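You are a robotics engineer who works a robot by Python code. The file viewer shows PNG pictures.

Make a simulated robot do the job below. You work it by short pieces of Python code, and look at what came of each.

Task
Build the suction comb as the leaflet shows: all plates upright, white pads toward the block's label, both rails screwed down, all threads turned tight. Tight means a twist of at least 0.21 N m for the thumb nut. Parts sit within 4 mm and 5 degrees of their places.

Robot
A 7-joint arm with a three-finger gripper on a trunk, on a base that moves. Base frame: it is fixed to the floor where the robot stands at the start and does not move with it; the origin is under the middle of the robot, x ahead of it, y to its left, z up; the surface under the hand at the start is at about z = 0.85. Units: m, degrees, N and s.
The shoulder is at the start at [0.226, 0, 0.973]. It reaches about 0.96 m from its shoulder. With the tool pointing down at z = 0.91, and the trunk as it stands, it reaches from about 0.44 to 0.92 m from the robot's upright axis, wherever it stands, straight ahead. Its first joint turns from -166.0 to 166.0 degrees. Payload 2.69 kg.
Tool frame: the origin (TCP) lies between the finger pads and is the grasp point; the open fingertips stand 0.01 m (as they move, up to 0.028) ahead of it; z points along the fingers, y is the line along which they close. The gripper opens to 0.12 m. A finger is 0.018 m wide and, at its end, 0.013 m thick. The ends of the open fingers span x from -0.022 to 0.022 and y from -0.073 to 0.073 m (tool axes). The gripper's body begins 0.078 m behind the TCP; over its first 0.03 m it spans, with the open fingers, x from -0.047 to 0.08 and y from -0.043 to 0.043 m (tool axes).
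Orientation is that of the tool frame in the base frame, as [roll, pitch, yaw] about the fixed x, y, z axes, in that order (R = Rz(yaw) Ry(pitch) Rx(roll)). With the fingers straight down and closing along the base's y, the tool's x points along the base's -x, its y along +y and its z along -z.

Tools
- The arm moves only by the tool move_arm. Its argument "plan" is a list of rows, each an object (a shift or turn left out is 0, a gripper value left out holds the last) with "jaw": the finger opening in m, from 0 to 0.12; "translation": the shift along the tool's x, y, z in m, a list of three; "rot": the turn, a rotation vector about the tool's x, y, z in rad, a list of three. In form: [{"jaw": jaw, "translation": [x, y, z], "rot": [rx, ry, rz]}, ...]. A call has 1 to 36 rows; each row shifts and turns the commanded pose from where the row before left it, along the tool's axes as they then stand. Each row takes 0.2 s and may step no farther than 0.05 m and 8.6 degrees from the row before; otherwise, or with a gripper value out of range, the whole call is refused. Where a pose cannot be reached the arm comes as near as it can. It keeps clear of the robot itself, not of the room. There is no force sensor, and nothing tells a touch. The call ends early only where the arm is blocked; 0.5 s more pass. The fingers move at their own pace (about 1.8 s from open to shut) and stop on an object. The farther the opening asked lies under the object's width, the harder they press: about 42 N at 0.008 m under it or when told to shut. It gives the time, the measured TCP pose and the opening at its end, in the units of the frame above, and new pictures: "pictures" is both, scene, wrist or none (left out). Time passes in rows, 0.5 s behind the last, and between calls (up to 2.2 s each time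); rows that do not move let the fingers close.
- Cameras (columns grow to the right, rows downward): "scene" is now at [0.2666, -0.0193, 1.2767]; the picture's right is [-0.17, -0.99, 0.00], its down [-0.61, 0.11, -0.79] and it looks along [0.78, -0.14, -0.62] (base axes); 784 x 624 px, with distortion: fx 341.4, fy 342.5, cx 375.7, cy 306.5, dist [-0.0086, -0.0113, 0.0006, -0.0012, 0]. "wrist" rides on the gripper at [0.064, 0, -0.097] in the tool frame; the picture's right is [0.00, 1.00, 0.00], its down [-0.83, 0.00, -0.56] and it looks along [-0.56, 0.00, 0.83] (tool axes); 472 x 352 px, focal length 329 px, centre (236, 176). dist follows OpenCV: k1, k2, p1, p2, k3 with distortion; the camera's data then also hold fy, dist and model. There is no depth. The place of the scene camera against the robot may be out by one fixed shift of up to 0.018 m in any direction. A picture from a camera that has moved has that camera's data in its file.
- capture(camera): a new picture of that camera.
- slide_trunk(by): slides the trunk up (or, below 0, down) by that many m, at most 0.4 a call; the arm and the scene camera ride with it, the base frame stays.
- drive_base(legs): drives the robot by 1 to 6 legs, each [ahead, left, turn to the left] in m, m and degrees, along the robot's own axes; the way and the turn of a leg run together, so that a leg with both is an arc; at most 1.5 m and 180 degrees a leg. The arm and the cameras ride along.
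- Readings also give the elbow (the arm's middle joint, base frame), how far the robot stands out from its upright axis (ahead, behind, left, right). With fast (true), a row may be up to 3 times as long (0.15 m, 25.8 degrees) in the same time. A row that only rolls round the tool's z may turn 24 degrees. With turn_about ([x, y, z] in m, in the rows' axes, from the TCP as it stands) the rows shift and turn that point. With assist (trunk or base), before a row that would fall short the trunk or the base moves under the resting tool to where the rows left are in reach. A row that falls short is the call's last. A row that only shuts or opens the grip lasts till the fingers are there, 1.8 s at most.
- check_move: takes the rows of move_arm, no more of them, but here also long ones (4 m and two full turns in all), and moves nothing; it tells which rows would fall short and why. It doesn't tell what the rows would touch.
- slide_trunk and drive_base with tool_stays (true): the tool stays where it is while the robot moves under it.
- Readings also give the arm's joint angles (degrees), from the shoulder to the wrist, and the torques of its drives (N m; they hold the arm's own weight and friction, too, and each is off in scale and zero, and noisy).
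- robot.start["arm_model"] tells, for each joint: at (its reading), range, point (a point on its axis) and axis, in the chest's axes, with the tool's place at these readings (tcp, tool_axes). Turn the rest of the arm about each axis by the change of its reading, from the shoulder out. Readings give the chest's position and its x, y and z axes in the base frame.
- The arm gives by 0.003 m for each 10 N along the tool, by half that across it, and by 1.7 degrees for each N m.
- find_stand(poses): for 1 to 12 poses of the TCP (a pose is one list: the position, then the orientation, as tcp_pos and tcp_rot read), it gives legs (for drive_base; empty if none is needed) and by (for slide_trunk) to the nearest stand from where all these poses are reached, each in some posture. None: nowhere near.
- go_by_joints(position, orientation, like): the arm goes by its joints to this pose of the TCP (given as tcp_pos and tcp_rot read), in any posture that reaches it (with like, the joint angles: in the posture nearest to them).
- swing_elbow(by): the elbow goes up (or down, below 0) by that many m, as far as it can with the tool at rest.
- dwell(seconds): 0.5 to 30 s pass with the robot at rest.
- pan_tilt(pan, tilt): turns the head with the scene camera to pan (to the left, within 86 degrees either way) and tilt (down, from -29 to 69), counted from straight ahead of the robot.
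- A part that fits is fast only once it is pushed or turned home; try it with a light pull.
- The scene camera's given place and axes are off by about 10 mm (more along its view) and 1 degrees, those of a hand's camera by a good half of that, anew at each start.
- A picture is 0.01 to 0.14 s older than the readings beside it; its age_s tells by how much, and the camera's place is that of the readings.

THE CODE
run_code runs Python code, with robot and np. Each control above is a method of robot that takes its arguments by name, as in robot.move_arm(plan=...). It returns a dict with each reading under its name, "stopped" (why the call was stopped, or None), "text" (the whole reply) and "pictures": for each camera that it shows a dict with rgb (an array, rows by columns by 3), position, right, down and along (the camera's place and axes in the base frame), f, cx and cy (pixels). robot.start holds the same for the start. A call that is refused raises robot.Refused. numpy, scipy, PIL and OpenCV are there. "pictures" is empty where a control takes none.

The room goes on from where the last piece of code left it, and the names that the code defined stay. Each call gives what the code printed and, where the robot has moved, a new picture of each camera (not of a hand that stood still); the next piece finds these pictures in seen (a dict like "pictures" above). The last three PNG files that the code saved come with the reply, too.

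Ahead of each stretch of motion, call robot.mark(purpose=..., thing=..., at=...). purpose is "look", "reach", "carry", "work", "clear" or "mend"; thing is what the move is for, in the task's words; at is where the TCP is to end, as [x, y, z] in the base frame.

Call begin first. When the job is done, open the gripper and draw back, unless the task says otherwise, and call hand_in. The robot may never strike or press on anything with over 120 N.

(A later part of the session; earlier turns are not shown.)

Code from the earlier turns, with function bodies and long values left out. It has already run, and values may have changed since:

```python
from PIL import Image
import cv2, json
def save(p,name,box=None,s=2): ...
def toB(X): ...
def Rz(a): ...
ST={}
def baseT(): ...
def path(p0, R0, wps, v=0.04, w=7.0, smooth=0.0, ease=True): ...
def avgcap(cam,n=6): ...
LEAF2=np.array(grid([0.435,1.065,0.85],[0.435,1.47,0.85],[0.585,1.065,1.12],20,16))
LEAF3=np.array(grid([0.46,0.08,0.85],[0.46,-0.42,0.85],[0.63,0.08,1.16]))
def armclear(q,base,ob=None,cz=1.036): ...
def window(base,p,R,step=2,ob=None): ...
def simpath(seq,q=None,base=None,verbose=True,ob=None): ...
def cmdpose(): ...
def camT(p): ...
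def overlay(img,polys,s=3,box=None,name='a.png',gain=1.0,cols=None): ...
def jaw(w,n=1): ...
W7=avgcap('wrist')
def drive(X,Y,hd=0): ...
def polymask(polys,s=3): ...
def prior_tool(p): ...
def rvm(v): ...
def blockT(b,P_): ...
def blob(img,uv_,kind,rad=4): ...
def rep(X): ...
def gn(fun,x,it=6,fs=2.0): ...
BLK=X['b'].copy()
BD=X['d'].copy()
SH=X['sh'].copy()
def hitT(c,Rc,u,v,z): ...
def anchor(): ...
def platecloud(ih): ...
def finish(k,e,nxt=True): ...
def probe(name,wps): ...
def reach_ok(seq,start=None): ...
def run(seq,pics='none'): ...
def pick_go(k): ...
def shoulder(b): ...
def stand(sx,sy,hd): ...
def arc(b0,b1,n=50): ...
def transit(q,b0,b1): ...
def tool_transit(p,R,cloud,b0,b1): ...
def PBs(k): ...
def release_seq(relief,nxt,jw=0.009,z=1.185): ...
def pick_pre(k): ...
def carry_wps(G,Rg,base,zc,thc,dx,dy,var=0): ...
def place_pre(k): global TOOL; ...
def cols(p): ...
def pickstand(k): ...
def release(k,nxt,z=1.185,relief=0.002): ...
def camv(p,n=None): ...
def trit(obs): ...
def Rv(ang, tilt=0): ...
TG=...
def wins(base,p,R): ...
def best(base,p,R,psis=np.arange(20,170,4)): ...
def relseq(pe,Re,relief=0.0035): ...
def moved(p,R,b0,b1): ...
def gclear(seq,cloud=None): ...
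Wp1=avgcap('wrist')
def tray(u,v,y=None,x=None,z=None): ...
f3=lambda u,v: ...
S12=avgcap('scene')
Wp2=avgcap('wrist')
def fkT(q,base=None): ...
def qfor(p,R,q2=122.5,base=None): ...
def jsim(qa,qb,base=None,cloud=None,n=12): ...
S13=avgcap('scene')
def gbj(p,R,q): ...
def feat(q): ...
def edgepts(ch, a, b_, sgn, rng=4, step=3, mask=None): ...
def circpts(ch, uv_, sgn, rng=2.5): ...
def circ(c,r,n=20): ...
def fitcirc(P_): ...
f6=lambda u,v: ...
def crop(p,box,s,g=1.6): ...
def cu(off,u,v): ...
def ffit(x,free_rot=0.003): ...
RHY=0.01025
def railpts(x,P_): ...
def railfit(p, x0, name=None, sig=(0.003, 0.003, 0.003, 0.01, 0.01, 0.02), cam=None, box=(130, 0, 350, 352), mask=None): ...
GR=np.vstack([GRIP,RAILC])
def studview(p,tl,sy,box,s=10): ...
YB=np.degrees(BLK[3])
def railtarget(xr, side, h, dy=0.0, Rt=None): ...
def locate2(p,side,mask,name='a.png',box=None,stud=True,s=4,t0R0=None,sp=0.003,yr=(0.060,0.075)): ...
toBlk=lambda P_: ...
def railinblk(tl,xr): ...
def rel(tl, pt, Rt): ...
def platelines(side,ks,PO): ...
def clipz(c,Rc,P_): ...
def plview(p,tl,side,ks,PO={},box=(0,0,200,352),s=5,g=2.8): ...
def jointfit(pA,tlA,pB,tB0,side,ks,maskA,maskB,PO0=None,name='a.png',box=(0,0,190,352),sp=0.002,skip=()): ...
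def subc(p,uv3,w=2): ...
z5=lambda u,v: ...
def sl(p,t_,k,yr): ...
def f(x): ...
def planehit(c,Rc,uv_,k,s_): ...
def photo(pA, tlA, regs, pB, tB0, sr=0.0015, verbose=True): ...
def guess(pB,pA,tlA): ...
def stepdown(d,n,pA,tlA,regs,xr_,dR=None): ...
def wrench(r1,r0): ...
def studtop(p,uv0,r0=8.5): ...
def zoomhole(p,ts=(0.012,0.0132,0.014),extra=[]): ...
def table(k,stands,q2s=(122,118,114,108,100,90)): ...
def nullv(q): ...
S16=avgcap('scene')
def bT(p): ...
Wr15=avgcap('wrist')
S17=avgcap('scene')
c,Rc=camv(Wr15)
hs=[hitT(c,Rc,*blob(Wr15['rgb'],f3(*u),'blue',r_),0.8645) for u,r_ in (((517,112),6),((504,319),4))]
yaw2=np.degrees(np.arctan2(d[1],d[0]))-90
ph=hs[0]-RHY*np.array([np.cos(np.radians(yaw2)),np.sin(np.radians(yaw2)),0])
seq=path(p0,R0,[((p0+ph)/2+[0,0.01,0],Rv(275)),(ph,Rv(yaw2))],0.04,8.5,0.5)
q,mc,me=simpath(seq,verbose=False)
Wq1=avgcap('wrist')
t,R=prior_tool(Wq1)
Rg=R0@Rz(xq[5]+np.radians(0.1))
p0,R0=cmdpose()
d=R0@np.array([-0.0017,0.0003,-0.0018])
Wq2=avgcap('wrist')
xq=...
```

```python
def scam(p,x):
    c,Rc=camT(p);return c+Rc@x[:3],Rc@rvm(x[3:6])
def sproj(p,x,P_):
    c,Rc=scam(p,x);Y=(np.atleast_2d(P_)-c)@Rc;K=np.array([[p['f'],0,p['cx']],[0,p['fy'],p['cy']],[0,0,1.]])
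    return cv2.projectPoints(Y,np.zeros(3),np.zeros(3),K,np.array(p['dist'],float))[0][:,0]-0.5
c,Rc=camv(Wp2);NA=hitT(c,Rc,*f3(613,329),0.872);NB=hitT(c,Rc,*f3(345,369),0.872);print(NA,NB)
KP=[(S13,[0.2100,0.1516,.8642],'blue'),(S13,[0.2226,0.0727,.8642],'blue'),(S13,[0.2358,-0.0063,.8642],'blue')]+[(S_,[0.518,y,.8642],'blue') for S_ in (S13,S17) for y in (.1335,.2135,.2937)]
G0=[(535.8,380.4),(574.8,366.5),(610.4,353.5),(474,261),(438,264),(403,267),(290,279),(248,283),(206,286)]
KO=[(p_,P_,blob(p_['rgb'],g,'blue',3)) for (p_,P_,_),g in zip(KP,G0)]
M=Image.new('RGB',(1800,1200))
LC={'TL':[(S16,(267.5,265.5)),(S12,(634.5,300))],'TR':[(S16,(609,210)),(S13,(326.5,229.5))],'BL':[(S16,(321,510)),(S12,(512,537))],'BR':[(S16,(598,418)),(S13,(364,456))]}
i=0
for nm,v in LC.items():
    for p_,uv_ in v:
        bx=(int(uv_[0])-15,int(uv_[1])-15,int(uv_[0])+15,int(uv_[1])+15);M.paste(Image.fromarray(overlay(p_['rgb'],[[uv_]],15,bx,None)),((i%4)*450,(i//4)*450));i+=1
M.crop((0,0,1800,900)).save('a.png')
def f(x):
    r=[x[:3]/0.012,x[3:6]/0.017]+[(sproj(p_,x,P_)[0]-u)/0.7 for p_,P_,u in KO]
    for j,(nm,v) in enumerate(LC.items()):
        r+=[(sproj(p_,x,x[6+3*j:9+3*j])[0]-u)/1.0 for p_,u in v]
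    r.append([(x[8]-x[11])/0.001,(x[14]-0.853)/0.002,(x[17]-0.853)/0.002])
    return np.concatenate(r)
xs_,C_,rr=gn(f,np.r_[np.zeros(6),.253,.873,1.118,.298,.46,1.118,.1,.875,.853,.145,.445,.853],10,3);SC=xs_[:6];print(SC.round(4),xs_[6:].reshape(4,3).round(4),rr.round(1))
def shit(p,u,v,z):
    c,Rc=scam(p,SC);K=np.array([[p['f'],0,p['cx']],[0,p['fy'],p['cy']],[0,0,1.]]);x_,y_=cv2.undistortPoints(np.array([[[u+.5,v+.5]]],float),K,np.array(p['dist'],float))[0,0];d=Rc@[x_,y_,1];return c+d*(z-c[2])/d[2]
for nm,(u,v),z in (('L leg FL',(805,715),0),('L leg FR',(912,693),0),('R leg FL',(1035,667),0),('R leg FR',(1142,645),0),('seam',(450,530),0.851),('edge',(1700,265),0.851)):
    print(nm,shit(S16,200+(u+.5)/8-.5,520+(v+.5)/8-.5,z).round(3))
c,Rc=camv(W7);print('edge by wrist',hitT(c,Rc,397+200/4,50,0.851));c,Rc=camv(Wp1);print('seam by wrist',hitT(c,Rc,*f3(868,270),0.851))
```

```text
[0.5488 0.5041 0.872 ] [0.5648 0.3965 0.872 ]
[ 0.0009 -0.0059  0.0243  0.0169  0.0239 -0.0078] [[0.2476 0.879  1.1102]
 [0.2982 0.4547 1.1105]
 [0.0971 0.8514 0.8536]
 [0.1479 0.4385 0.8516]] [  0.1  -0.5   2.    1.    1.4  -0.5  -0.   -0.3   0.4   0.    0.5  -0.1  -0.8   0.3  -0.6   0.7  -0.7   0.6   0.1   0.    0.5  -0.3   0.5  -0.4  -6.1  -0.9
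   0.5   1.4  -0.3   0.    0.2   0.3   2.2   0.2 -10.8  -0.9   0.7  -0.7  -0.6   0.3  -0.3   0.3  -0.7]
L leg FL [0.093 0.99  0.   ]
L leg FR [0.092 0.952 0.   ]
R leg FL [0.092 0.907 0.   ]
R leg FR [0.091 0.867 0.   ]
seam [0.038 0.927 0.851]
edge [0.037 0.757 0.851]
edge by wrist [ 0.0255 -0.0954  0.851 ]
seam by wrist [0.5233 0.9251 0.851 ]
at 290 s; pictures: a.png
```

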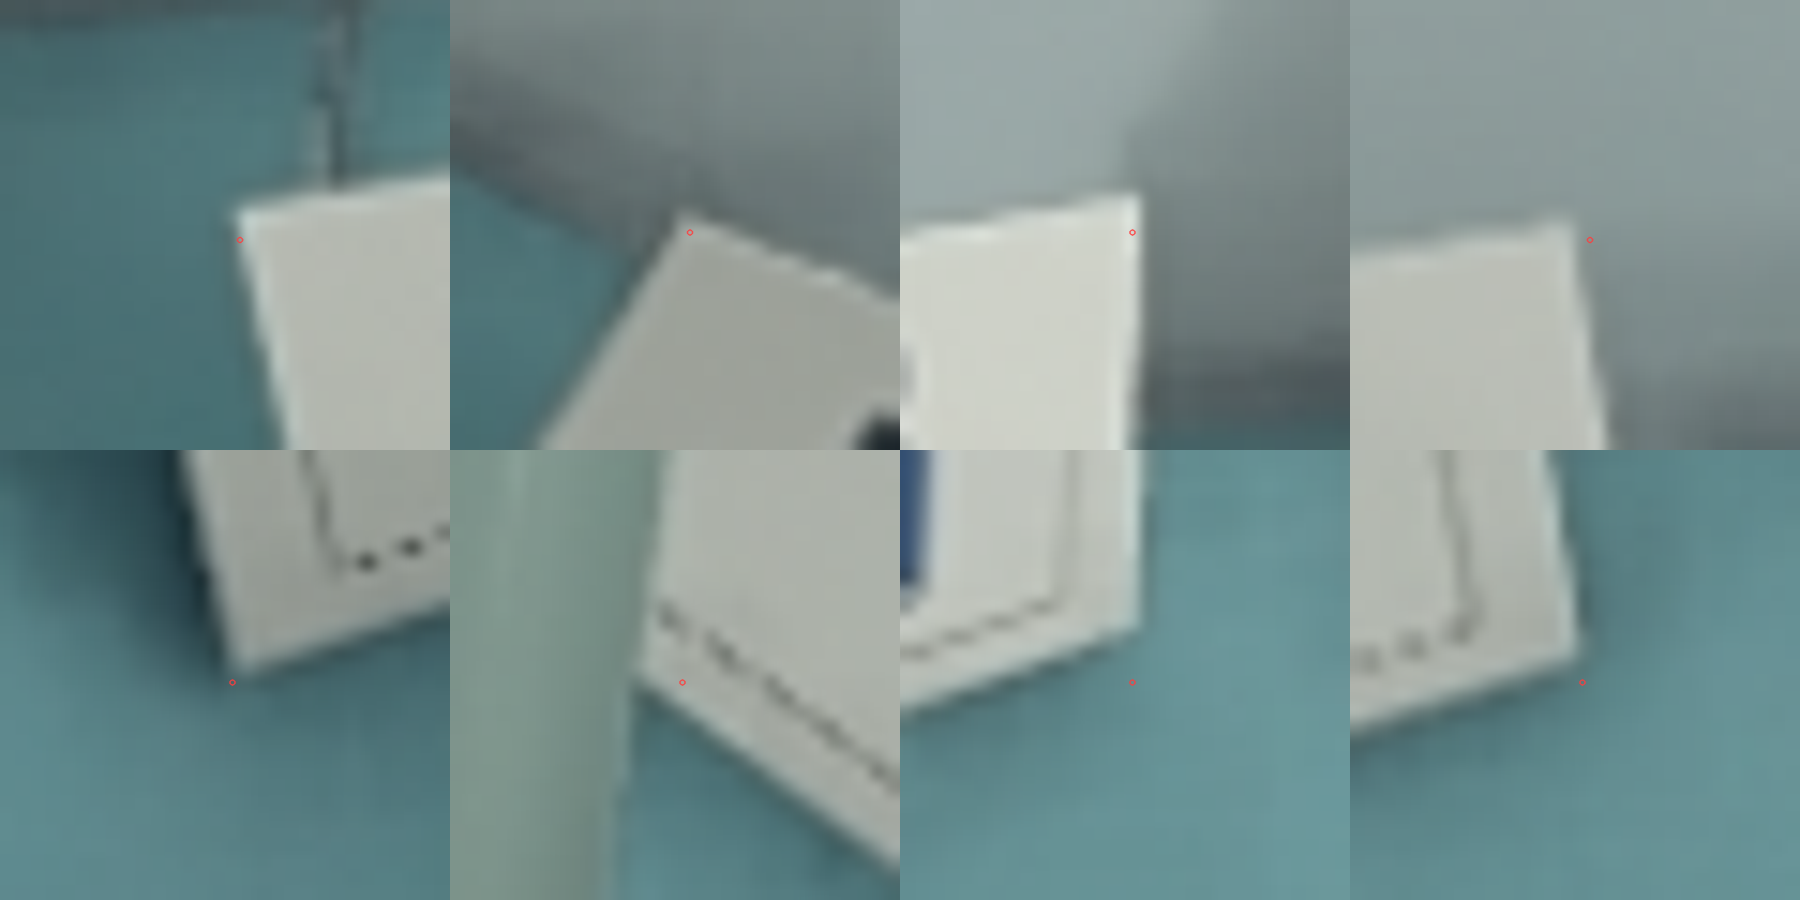

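```python
def card(BL_,BR_,TR_,TL_,n=40,m=30):
    u=np.linspace(0,1,n)[:,None,None];v=np.linspace(0,1,m)[None,:,None];BL_,BR_,TR_,TL_=map(np.array,(BL_,BR_,TR_,TL_))
    return ((BL_*(1-u)+BR_*u)*(1-v)+(TL_*(1-u)+TR_*u)*v).reshape(-1,3)
LEAF1n=card([.097,.858,.851],[.148,.436,.851],[.300,.453,1.117],[.250,.876,1.117],60,40)
obs=np.vstack([LEAF1n,LEAF2,LEAF3])
xrR=np.array([0.0012,-0.00043,0.0175,0,np.radians(0.1),np.radians(0.16)])
B4=[-0.268,1.0,0.0];b=baseT();p0,R0=cmdpose();pe=np.array([0.455,0.20,1.15])
seq=path(p0,R0,[(p0+[0,0,0.04],R0),(pe,Rv(-15))],0.04,7,0.7);q,mc,me=simpath(seq,verbose=False);print(len(seq),q.round(0),mc,gclear(seq,GR),transit(q,b,B4),tool_transit(pe,Rv(-15),GR,b,B4))
print([moved(pe,Rv(-15),b,bb)[0][:2].round(3).tolist() for bb in arc(b,B4,6)],np.round(arc(b,B4,6),3).tolist())
p1,R1_=moved(pe,Rv(-15),b,B4)
def railtarget(xr,side,h,dy=0.0,Rt=None):
    Rt=Rv(90*side+YB,1.5) if Rt is None else Rt
    hb=railpts(xr,[0,RHY,0.0138])[0];return blockT(BLK,np.array([[0,side*(0.100+dy),h]]))[0]-Rt@hb,Rt
RRt=Rv(-90+YB,1.2)@rvm([0,-xrR[4],-xrR[5]])
for dy in (0.064,0.05):
    pp,_=railtarget(xrR,-1,0.036,dy,RRt)
    s2=path(p1,R1_,[(np.array([0.475,pp[1]+0.01,1.10]),Rv(-90)),(pp,RRt)],0.04,7,1.0)+path(pp,RRt,[(railtarget(xrR,-1,0.034,0,RRt)[0],RRt),(railtarget(xrR,-1,0,0,RRt)[0],RRt)]);simpath(s2,q,B4,dy==0.064);print(gclear(s2,GR))
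TG['Rp']=(railtarget(xrR,-1,0.036,0.064,RRt)[0],RRt)
for k in ('Rp','R','nR'): table(k,[(-0.06,1.0,0),(-0.045,0.98,0),(-0.045,1.0,0),(-0.045,1.02,0),(-0.03,1.0,0),(-0.03,1.03,0)])
```

```text
8 [-16. 124.  87.  55.  62. 111. -95.] 0.09329701136387414 0.025106471310670533 [0.077  0.0534 0.0833 0.195 ] 0.07862479245873663
[[0.455, 0.2], [0.443, 0.328], [0.442, 0.457], [0.453, 0.585], [0.474, 0.712], [0.506, 0.836]] [[-0.317, 0.023, 24.83], [-0.341, 0.219, 19.864], [-0.348, 0.416, 14.898], [-0.338, 0.613, 9.932], [-0.312, 0.808, 4.966], [-0.268, 1.0, 0.0]]
0 [0.504 0.819 1.147] [-14. 124.  87.  55.  63. 111. -94.] err 0.0000 E [0.255 1.039 1.237] [0.13  0.138 0.147 0.263]
1 [0.5   0.786 1.14 ] [-10. 123.  87.  54.  64. 110. -89.] err 0.0000 E [0.26  1.017 1.232] [0.113 0.116 0.128 0.252]
2 [0.496 0.752 1.133] [ -5. 122.  88.  52.  65. 110. -84.] err 0.0000 E [0.264 0.993 1.226] [0.094 0.093 0.108 0.242]
3 [0.491 0.718 1.126] [ -0. 121.  89.  49.  67. 110. -79.] err 0.0000 E [0.266 0.965 1.22 ] [0.073 0.068 0.087 0.231]
4 [0.487 0.685 1.119] [  6. 119.  90.  45.  68. 111. -73.] err 0.0000 E [0.265 0.935 1.213] [0.05  0.042 0.064 0.22 ]
5 [0.482 0.651 1.112] [ 12. 118.  91.  39.  70. 111. -66.] err 0.0000 E [0.26  0.9   1.205] [0.029 0.017 0.042 0.209]
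6 [0.478 0.618 1.104] [ 19. 117.  93.  31.  73. 111. -58.] err 0.0000 E [0.25  0.861 1.197] [0.018 0.002 0.03  0.198]
7 [0.475 0.597 1.083] [ 22. 115.  94.  30.  74. 110. -54.] err 0.0000 E [0.248 0.846 1.186] [ 0.011 -0.01   0.019  0.181]
8 [0.473 0.59  1.049] [ 19. 113.  93.  37.  73. 106. -57.] err 0.0000 E [0.261 0.86  1.173] [-0.005 -0.018  0.007  0.16 ]
9 [0.472 0.587 1.009] [ 16. 110.  94.  44.  74. 103. -61.] err 0.0000 E [0.273 0.875 1.158] [-0.02  -0.02  -0.003  0.142]
10 [0.47  0.585 0.97 ] [ 14. 107.  94.  49.  74.  99. -63.] err 0.0000 E [0.282 0.883 1.142] [-0.029 -0.017 -0.009  0.131]
11 [0.47  0.583 0.95 ] [ 13. 106.  95.  51.  75.  97. -64.] err 0.0000 E [0.286 0.886 1.133] [-0.03  -0.016 -0.01   0.129]
12 [0.47  0.6   0.949] [ 10. 107.  94.  55.  74.  97. -65.] err 0.0000 E [0.291 0.906 1.136] [-0.011 -0.002  0.004  0.131]
13 [0.47  0.632 0.948] [  4. 107.  93.  63.  74.  96. -66.] err 0.0000 E [0.298 0.943 1.14 ] [0.023 0.029 0.029 0.135]
14 [0.47  0.647 0.93 ] [  1. 106.  94.  67.  74.  94. -67.] err 0.0000 E [0.303 0.961 1.134] [0.039 0.046 0.039 0.137]
15 [0.47  0.647 0.914] [  0. 105.  94.  68.  75.  93. -68.] err 0.0000 E [0.305 0.963 1.127] [0.041 0.047 0.04  0.137]
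0.09695815435416423
0.09822111518446318
Rp (-0.06, 1.0, 0) base [-0.28  1.  ] q1,q4,q7 [ 16.  44. -60.] 122:13 118:-3 114:-24 108:-37 100:-45 90:-48
Rp (-0.045, 0.98, 0) base [-0.27  0.98] q1,q4,q7 [ 10.  55. -65.] 122:21 118:4 114:-6 108:-25 100:-25 90:-28
Rp (-0.045, 1.0, 0) base [-0.27  1.  ] q1,q4,q7 [ 14.  50. -63.] 122:18 118:1 114:-11 108:-27 100:-28 90:-31
Rp (-0.045, 1.02, 0) base [-0.27  1.02] q1,q4,q7 [ 18.  44. -62.] 122:10 118:-4 114:-20 108:-32 100:-36 90:-38
Rp (-0.03, 1.0, 0) base [-0.25  1.  ] q1,q4,q7 [ 12.  55. -67.] 122:22 118:8 114:-4 108:-17 100:-14 90:-16
Rp (-0.03, 1.03, 0) base [-0.25  1.03] q1,q4,q7 [ 19.  46. -64.] 122:17 118:1 114:-9 108:-24 100:-22 90:-23
R (-0.06, 1.0, 0) base [-0.28  1.  ] q1,q4,q7 [  1.  64. -65.] 122:39 118:32 114:28 108:25 100:30 90:37
R (-0.045, 0.98, 0) base [-0.27  0.98] q1,q4,q7 [ -4.  72. -68.] 122:51 118:45 114:42 108:41 100:45 90:41
R (-0.045, 1.0, 0) base [-0.27  1.  ] q1,q4,q7 [ -1.  68. -68.] 122:48 118:44 114:41 108:40 100:45 90:45
R (-0.045, 1.02, 0) base [-0.27  1.02] q1,q4,q7 [  3.  65. -67.] 122:45 118:40 114:38 108:37 100:43 90:48
R (-0.03, 1.0, 0) base [-0.25  1.  ] q1,q4,q7 [ -2.  72. -70.] 122:55 118:52 114:50 108:51 100:55 90:53
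R (-0.03, 1.03, 0) base [-0.25  1.03] q1,q4,q7 [  3.  67. -70.] 122:53 118:51 114:50 108:51 100:56 90:58
nR (-0.06, 1.0, 0) base [-0.28  1.  ] q1,q4,q7 [   3.   61. -155.] 122:36 118:30 114:24 108:18 100:21 90:23
nR (-0.045, 0.98, 0) base [-0.27  0.98] q1,q4,q7 [  -2.   69. -158.] 122:46 118:39 114:34 108:32 100:34 90:30
nR (-0.045, 1.0, 0) base [-0.27  1.  ] q1,q4,q7 [   1.   66. -157.] 122:46 118:40 114:36 108:33 100:36 90:33
nR (-0.045, 1.02, 0) base [-0.27  1.02] q1,q4,q7 [   5.   62. -157.] 122:43 118:37 114:32 108:31 100:34 90:36
nR (-0.03, 1.0, 0) base [-0.25  1.  ] q1,q4,q7 [   0.   70. -160.] 122:50 118:45 114:42 108:41 100:44 90:42
nR (-0.03, 1.03, 0) base [-0.25  1.03] q1,q4,q7 [   5.   64. -160.] 122:50 118:46 114:43 108:43 100:47 90:46
at 290 s; pictures: none, as the robot has not moved
```

```python
B4=[-0.264,1.005,0.0];b=baseT();p0,R0=cmdpose();pe=np.array([0.455,0.228,1.15])
seq=path(p0,R0,[(p0+[0,0.003,0.04],R0),(pe,Rv(-20))],0.04,7,0.7);q,mc,me=simpath(seq,verbose=False);print(gclear(seq,GR),transit(q,b,B4),tool_transit(pe,Rv(-20),GR,b,B4))
assert gclear(seq,GR)>0.03
robot.mark(purpose="carry", thing="rail", at=[float(x) for x in toB(railtarget(xrR,-1,0,0,RRt)[0])])
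run(seq);tr=transit(ST['q'],baseT(),B4);print(tr)
if tr.min()>0.038:
    drive(*B4);anchor();print(shoulder(baseT()))
Wq4=avgcap('wrist');xq=railfit(Wq4,xrR);save(Wq4,'a.png',None,3)
```

```text
0.0301603957187097 [0.0778 0.0542 0.0838 0.1976] 0.0782981274691522
t 291.6 stop None | p [0.4569 0.2291 1.1545] z [-0.001 -0.002 -1.   ] y [ 0.94  -0.342  0.   ] w 0.0502 
 q [-16.9, 124.4, 87.9, 52.2, 62.5, 111.8, -86.5] tq [-0.22, 22.18, -7.8, -3.74, 0.04, -0.02, 0.01] elb [0.134 0.294 1.245] base [-0.3166  0.0234 24.8301] chest z 1.0368
 err mm [1.9 1.1 4.5] deg [-0.09  0.03  0.03] rows 8 []
[0.0782 0.0556 0.0848 0.2028]
t 299.2 stop None | p [0.5202 0.8608 1.1549] z [-0.001 -0.001 -1.   ] y [ 0.709 -0.705 -0.   ] w 0.0502 
 q [-16.9, 124.4, 87.9, 52.2, 62.5, 111.7, -86.5] tq [0.56, 21.63, -7.64, -4.08, -0.11, 0.2, 0.03] elb [0.252 1.057 1.244] base [-0.2678  0.9996 -0.0699] chest z 1.0377
[]
 err mm [2.1 0.5 4.9] deg [-0.07  0.07  0.03]
[-0.0433  0.9993]
rail in tool mm [ 1.27 -0.38 17.41] deg [-0.07  0.04  0.16] res 0.2 sd [0.13 0.04 0.16 0.26 0.08 0.05] [79, 69, 26] [20, 20]
at 299 s; pictures: scene, wrist, a.png
```

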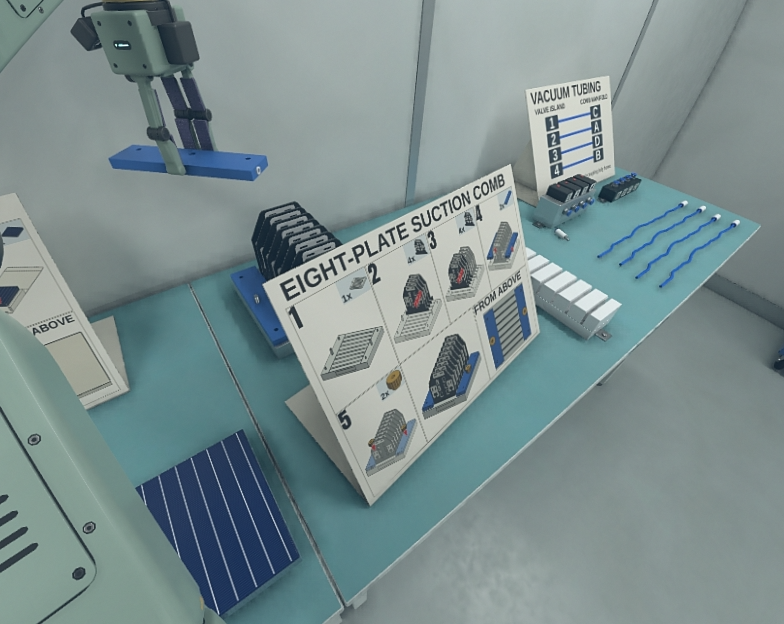

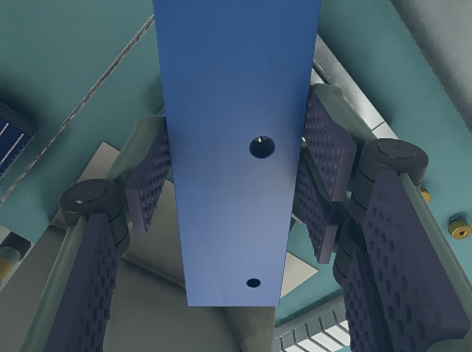

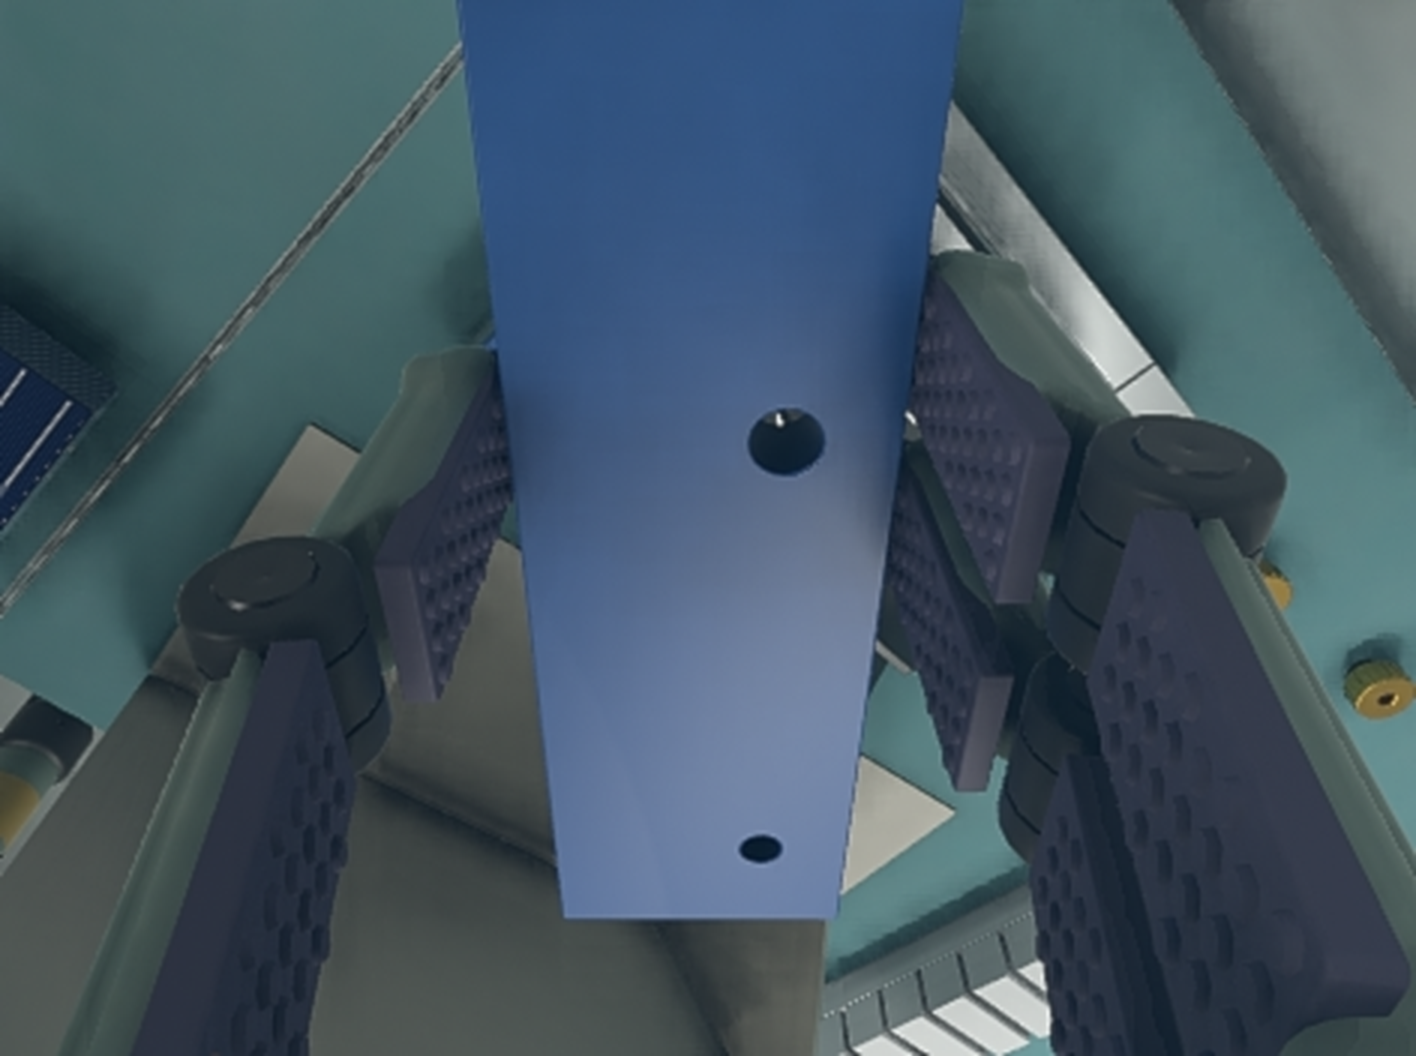

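```python
S18=avgcap('scene');b=baseT()
print('TL check',shit(S18,263,284,1.115).round(3),'BL',shit(S18,371,504,0.851).round(3),'TR',shit(S18,511,164,1.115).round(3))
def cl_(p,R,psis=(60,70,80,90)):
    W_={round(ps):q for ps,q in window(b,np.array(p),R,2) if q[5]>0}
    return ' '.join('%d:%d(%d)'%(ps,armclear(W_[ps],b)[0].min()*1000,W_[ps][1]) for ps in psis if ps in W_)
for X_ in (0.45,0.47,0.49):
  for Y_,z in ((0.70,1.07),(0.66,1.06),(0.648,1.05),(0.640,1.03),(0.636,1.0),(0.636,0.96),(0.648,0.914)):
    print(X_,Y_,z,cl_([X_,Y_,z],RRt))
```

```text
TL check [0.238 0.872 1.115] BL [0.097 0.848 0.851] TR [0.295 0.452 1.115]
0.45 0.7 1.07 70:93(121) 80:81(115) 90:68(110)
0.45 0.66 1.06 70:60(120) 80:46(114) 90:34(109)
0.45 0.648 1.05 70:49(119) 80:36(114) 90:25(109)
0.45 0.64 1.03 60:56(122) 70:43(117) 80:32(112) 90:22(107)
0.45 0.636 1.0 60:52(120) 70:41(115) 80:31(110) 90:23(105)
0.45 0.636 0.96 60:48(118) 70:39(113) 80:34(107) 90:32(101)
0.45 0.648 0.914 60:43(116) 70:40(110) 80:41(104) 90:46(98)
0.47 0.7 1.07 70:82(120) 80:70(115) 90:58(110)
0.47 0.66 1.06 60:60(123) 70:47(119) 80:34(114) 90:23(110)
0.47 0.648 1.05 60:50(122) 70:37(118) 80:25(113) 90:14(109)
0.47 0.64 1.03 60:43(121) 70:31(116) 80:20(112) 90:11(107)
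0.47 0.636 1.0 60:39(119) 70:30(114) 80:20(110) 90:13(105)
0.47 0.636 0.96 60:37(117) 70:29(112) 80:24(107) 90:23(102)
0.47 0.648 0.914 60:40(115) 70:38(109) 80:40(104) 90:44(98)
0.49 0.7 1.07 70:68(120) 80:56(115) 90:46(110)
0.49 0.66 1.06 60:43(122) 70:31(118) 80:20(114) 90:10(110)
0.49 0.648 1.05 60:33(121) 70:21(117) 80:10(113) 90:1(109)
0.49 0.64 1.03 60:27(119) 70:16(115) 80:7(111) 90:-1(107)
0.49 0.636 1.0 60:24(118) 70:16(114) 80:7(109) 90:0(105)
0.49 0.636 0.96 60:23(116) 70:16(111) 80:12(106) 90:11(102)
0.49 0.648 0.914 60:29(113) 70:28(108) 80:31(103) 90:35(98)
at 299 s; pictures: none, as the robot has not moved
```

```python
def boxs(lo,hi,d=0.002):
    ax=[np.linspace(a,b_,max(2,int(np.ceil((b_-a)/d))+1)) for a,b_ in zip(lo,hi)];G_=np.stack(np.meshgrid(*ax,indexing='ij'),-1).reshape(-1,3)
    return G_[(np.isclose(G_,lo)|np.isclose(G_,hi)).any(1)]
def hand(w,parts=False):
    # MNT tool frame; x offset +0.8 mm
    P_={};h=w/2
    for nm,sg,x0 in (('T',-1,0),('F1',1,.013),('F2',1,-.013)):
        d=boxs([x0-.009,h,-.022],[x0+.009,h+.0135,.026],0.003)
        a=np.linspace(0,2*np.pi,20,endpoint=False);k=np.array([[x0+x,h+.0135+.008*np.cos(t),-.026+.008*np.sin(t)] for x in np.linspace(-.009,.009,7) for t in a]+[[x0+x,h+.0135+.004*np.cos(t),-.026+.004*np.sin(t)] for x in(-.0101,.0101) for t in a[::2]])
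        pr=np.array([[x0+x,(h+.0135)*(1-t)+.035*t+dy,-.026*(1-t)-.085*t] for t in np.linspace(0,1,20) for x in np.linspace(-.009,.009,5) for dy in (-.007,.006)])
        P_[nm]=np.vstack([d,k,pr])*[1,sg,1]
    P_['palm']=boxs([-.032,-.044,-.16],[.032,.044,-.0805],0.005);P_['box']=boxs([-.05,-.025,-.15],[-.03,.025,-.095],0.005);P_['cam']=boxs([.05,-.016,-.125],[.088,.016,-.081],0.004)
    P_={k:v+[.0008,0,0] for k,v in P_.items()}
    return P_ if parts else np.vstack(list(P_.values()))
def platedist(P_):
    # signed-ish distance of points to the 8 plates
    Q=toBlk(P_);dx=np.min(np.abs(Q[:,:1]-(np.arange(8)-3.5)*BD[3]),1)-0.0017;y=np.abs(Q[:,1]);h=Q[:,2]+0.0197
    n=np.array([SH[0]-SH[2],SH[4]-SH[5]]);n/=np.linalg.norm(n)
    dp=np.maximum.reduce([y-SH[4],h-SH[0],(y-SH[4])*n[0]+(h-SH[2])*n[1]])
    return np.where((dx>0)&(dp>0),np.hypot(dx,dp),np.maximum(dx,dp))
RAILF=boxs([-.1,-.0252,.0175],[.1,.0252,.0315],0.005);HR=np.vstack([hand(0.0502),RAILF])
pp,_=railtarget(xrR,-1,0.046,0.012,RRt);print(pp)
p0,R0=cmdpose();off=np.array([0,0,-0.002])
seq=path(p0,R0,[(np.array([0.46,0.70,1.085]),Rv(-88)),(np.array([0.455,0.642,1.055]),RRt),(np.array([0.464,0.636,1.01]),RRt),(pp+off,RRt)],0.035,7,0.6)
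simpath(seq);print([round(platedist(HR@s[1].T+s[0]).min()*1000,1) for s in seq],gclear(seq,GR))
```

```text
[0.4701 0.6353 0.9598]
0 [0.515 0.848 1.149] [-17. 124.  88.  54.  63. 111. -85.] err 0.0000 E [0.252 1.05  1.238] [0.138 0.148 0.157 0.249]
1 [0.506 0.823 1.138] [-15. 123.  87.  57.  63. 110. -82.] err 0.0000 E [0.256 1.045 1.234] [0.133 0.142 0.148 0.26 ]
2 [0.496 0.797 1.127] [-14. 122.  86.  59.  63. 109. -79.] err 0.0000 E [0.26  1.037 1.23 ] [0.126 0.132 0.138 0.243]
3 [0.486 0.771 1.115] [-12. 121.  86.  61.  64. 108. -75.] err 0.0000 E [0.264 1.028 1.225] [0.116 0.121 0.126 0.226]
4 [0.477 0.745 1.104] [-10. 120.  86.  62.  64. 107. -72.] err 0.0000 E [0.268 1.016 1.219] [0.106 0.108 0.113 0.21 ]
5 [0.467 0.719 1.093] [ -7. 119.  86.  63.  65. 106. -68.] err 0.0000 E [0.272 1.002 1.213] [0.093 0.094 0.1   0.193]
6 [0.46  0.692 1.081] [ -3. 118.  87.  62.  66. 105. -65.] err 0.0000 E [0.275 0.983 1.206] [0.076 0.075 0.084 0.177]
7 [0.457 0.662 1.065] [  1. 117.  89.  60.  68. 105. -65.] err 0.0000 E [0.277 0.956 1.198] [0.053 0.049 0.063 0.162]
8 [0.458 0.641 1.042] [  4. 115.  90.  58.  69. 104. -65.] err 0.0000 E [0.28  0.938 1.186] [0.035 0.031 0.046 0.149]
9 [0.464 0.637 1.009] [  4. 112.  92.  60.  70. 101. -65.] err 0.0000 E [0.287 0.939 1.171] [0.028 0.028 0.037 0.14 ]
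10 [0.468 0.636 0.975] [  4. 110.  93.  62.  72.  98. -66.] err 0.0000 E [0.293 0.943 1.156] [0.025 0.03  0.033 0.136]
11 [0.47  0.635 0.958] [  3. 108.  94.  63.  72.  96. -66.] err 0.0000 E [0.296 0.944 1.148] [0.025 0.031 0.032 0.136]
[np.float64(104.8), np.float64(93.7), np.float64(82.6), np.float64(71.5), np.float64(60.4), np.float64(49.3), np.float64(36.6), np.float64(23.5), np.float64(22.2), np.float64(9.6), np.float64(1.0), np.float64(1.4)] 0.09661034711005442
at 299 s; pictures: none, as the robot has not moved
```

```python
pp,_=railtarget(xrR,-1,0.048,0.0155,RRt)
seq=path(p0,R0,[(np.array([0.46,0.70,1.085]),Rv(-88)),(np.array([0.455,0.640,1.055]),RRt),(np.array([0.463,0.633,1.01]),RRt),(pp+off,RRt)],0.035,7,0.6)
print([round(platedist(HR@s[1].T+s[0]).min()*1000,1) for s in seq[-4:]],simpath(seq,verbose=False))
run(seq);print(armclear(ST['q'],baseT())[0]);Wq5=avgcap('wrist');save(Wq5,'a.png',None,3)
```

```text
[np.float64(24.4), np.float64(13.0), np.float64(4.3), np.float64(4.7)] (array([  3.9583, 108.5162,  93.7002,  61.88  ,  72.3188,  96.6186, -65.9046]), np.float64(0.02163751381987563), np.float64(6.646977381795077e-06))
t 302.6 stop None | p [0.4718 0.6319 0.9629] z [-0.002  0.019 -1.   ] y [ 0.002 -1.    -0.019] w 0.0502 
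 q [4.4, 108.8, 93.7, 61.5, 72.1, 96.8, -66.2] tq [0.51, 24.45, -9.84, -3.17, -0.12, 0.19, 0.02] elb [0.297 0.941 1.149] base [-0.2678  0.9996 -0.0699] chest z 1.0377
 err mm [1.7 0.1 3.1] deg [-0.1   0.    0.36] rows 12 []
[0.0198 0.0256 0.0281 0.1338]
at 303 s; pictures: scene, wrist, a.png
```

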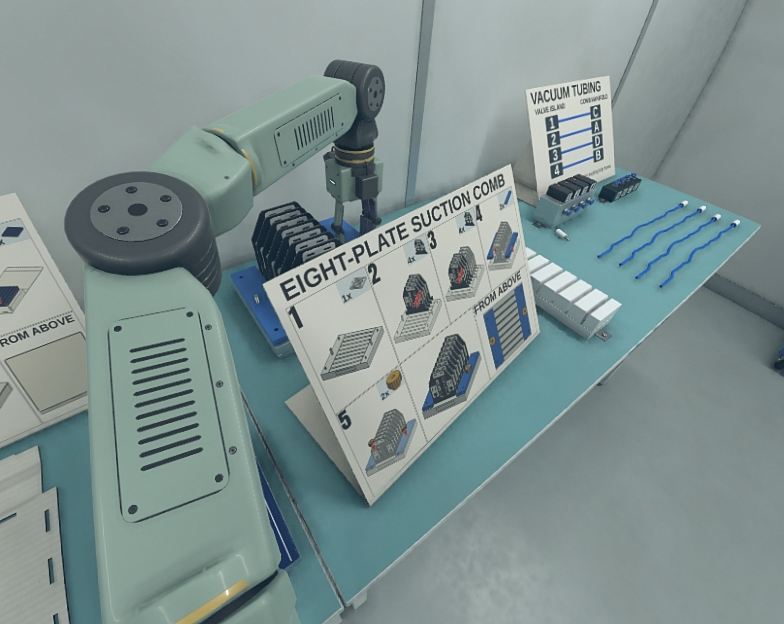

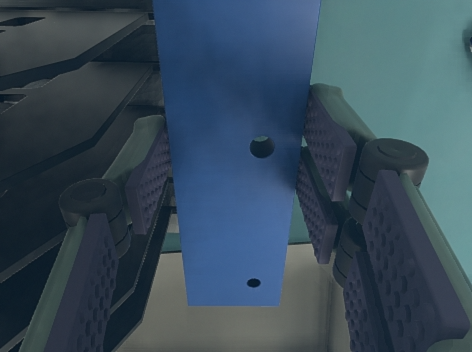

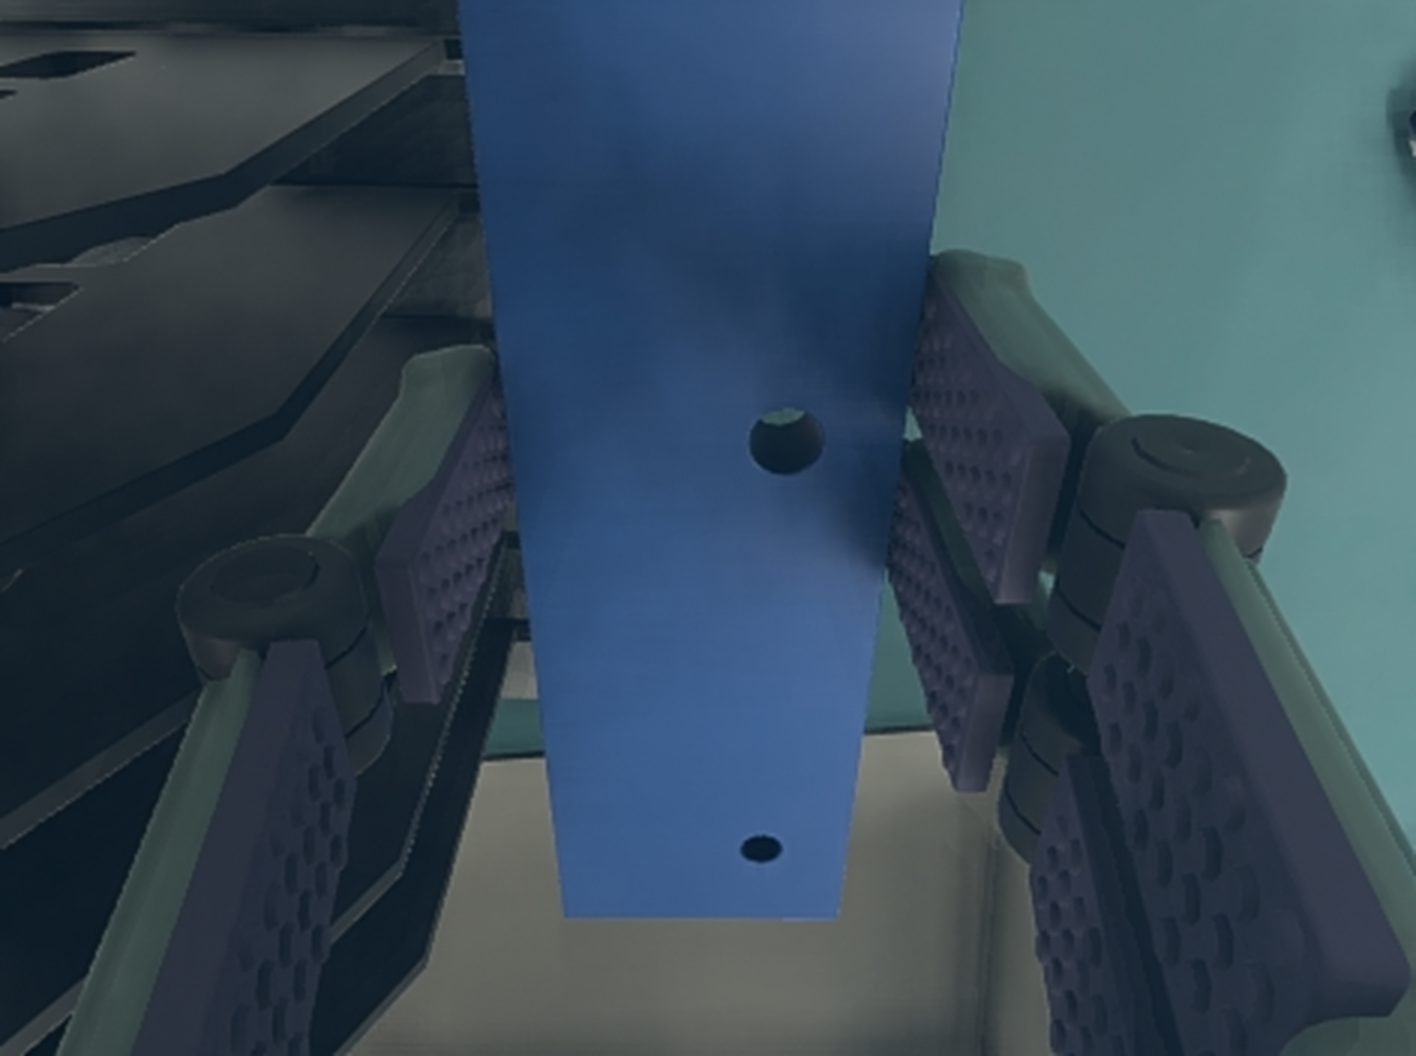

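```python
t5=prior_tool(Wq5)
def railinblk(tl,xr):
    o=toBlk(railpts(xr,[[.08,RHY,.0138],[0,RHY,.0138],[-.08,RHY,.0138]])@tl[1].T+tl[0]);th=toBlk(np.array([[.0008,-.038,.025],[.0008,-.040,-.026],[.0008,-.035,-.08]])@tl[1].T+tl[0])
    print('holes (block mm)',(o*1000).round(1).tolist(),'\nthumb tip/knuckle/base',(th*1000).round(1).tolist());return o
railinblk(t5,xrR)
a=plview(Wq5,t5,-1,[1,2,3,4,5,6],box=(0,0,190,352),g=3.2);b_=overlay(Wq5['rgb'],[],5,(0,0,190,352),None,3.2);Image.fromarray(np.hstack([a,b_])).save('a.png')
MO61=polymask([[(350,345),(480,345),(490,480),(380,720),(100,700),(100,560),(250,520)],[(950,250),(1080,260),(1200,410),(1370,440),(1416,700),(900,800),(910,440)]])
tp2=locate2(Wp2,-1,MO61,None,stud=False,yr=(0.066,0.075))
Image.fromarray(plview(Wp2,tp2,-1,[2,3,4,5,6],box=(300,0,472,140),s=10,g=2.2)).save('b.png')
```

```text
holes (block mm) [[81.8, -114.8, 48.6], [1.8, -115.3, 48.7], [-78.2, -115.8, 48.7]] 
thumb tip/knuckle/base [[1.0, -67.6, 55.9], [1.1, -66.6, 106.9], [1.3, -72.7, 160.8]]
locate2: d mm [-0.15  1.05 -0.49] deg [ 0.01  0.02 -0.05] n 89 res 0.11 sd mm [0.59 0.57 1.01]
at 303 s; pictures: a.png, b.png
```

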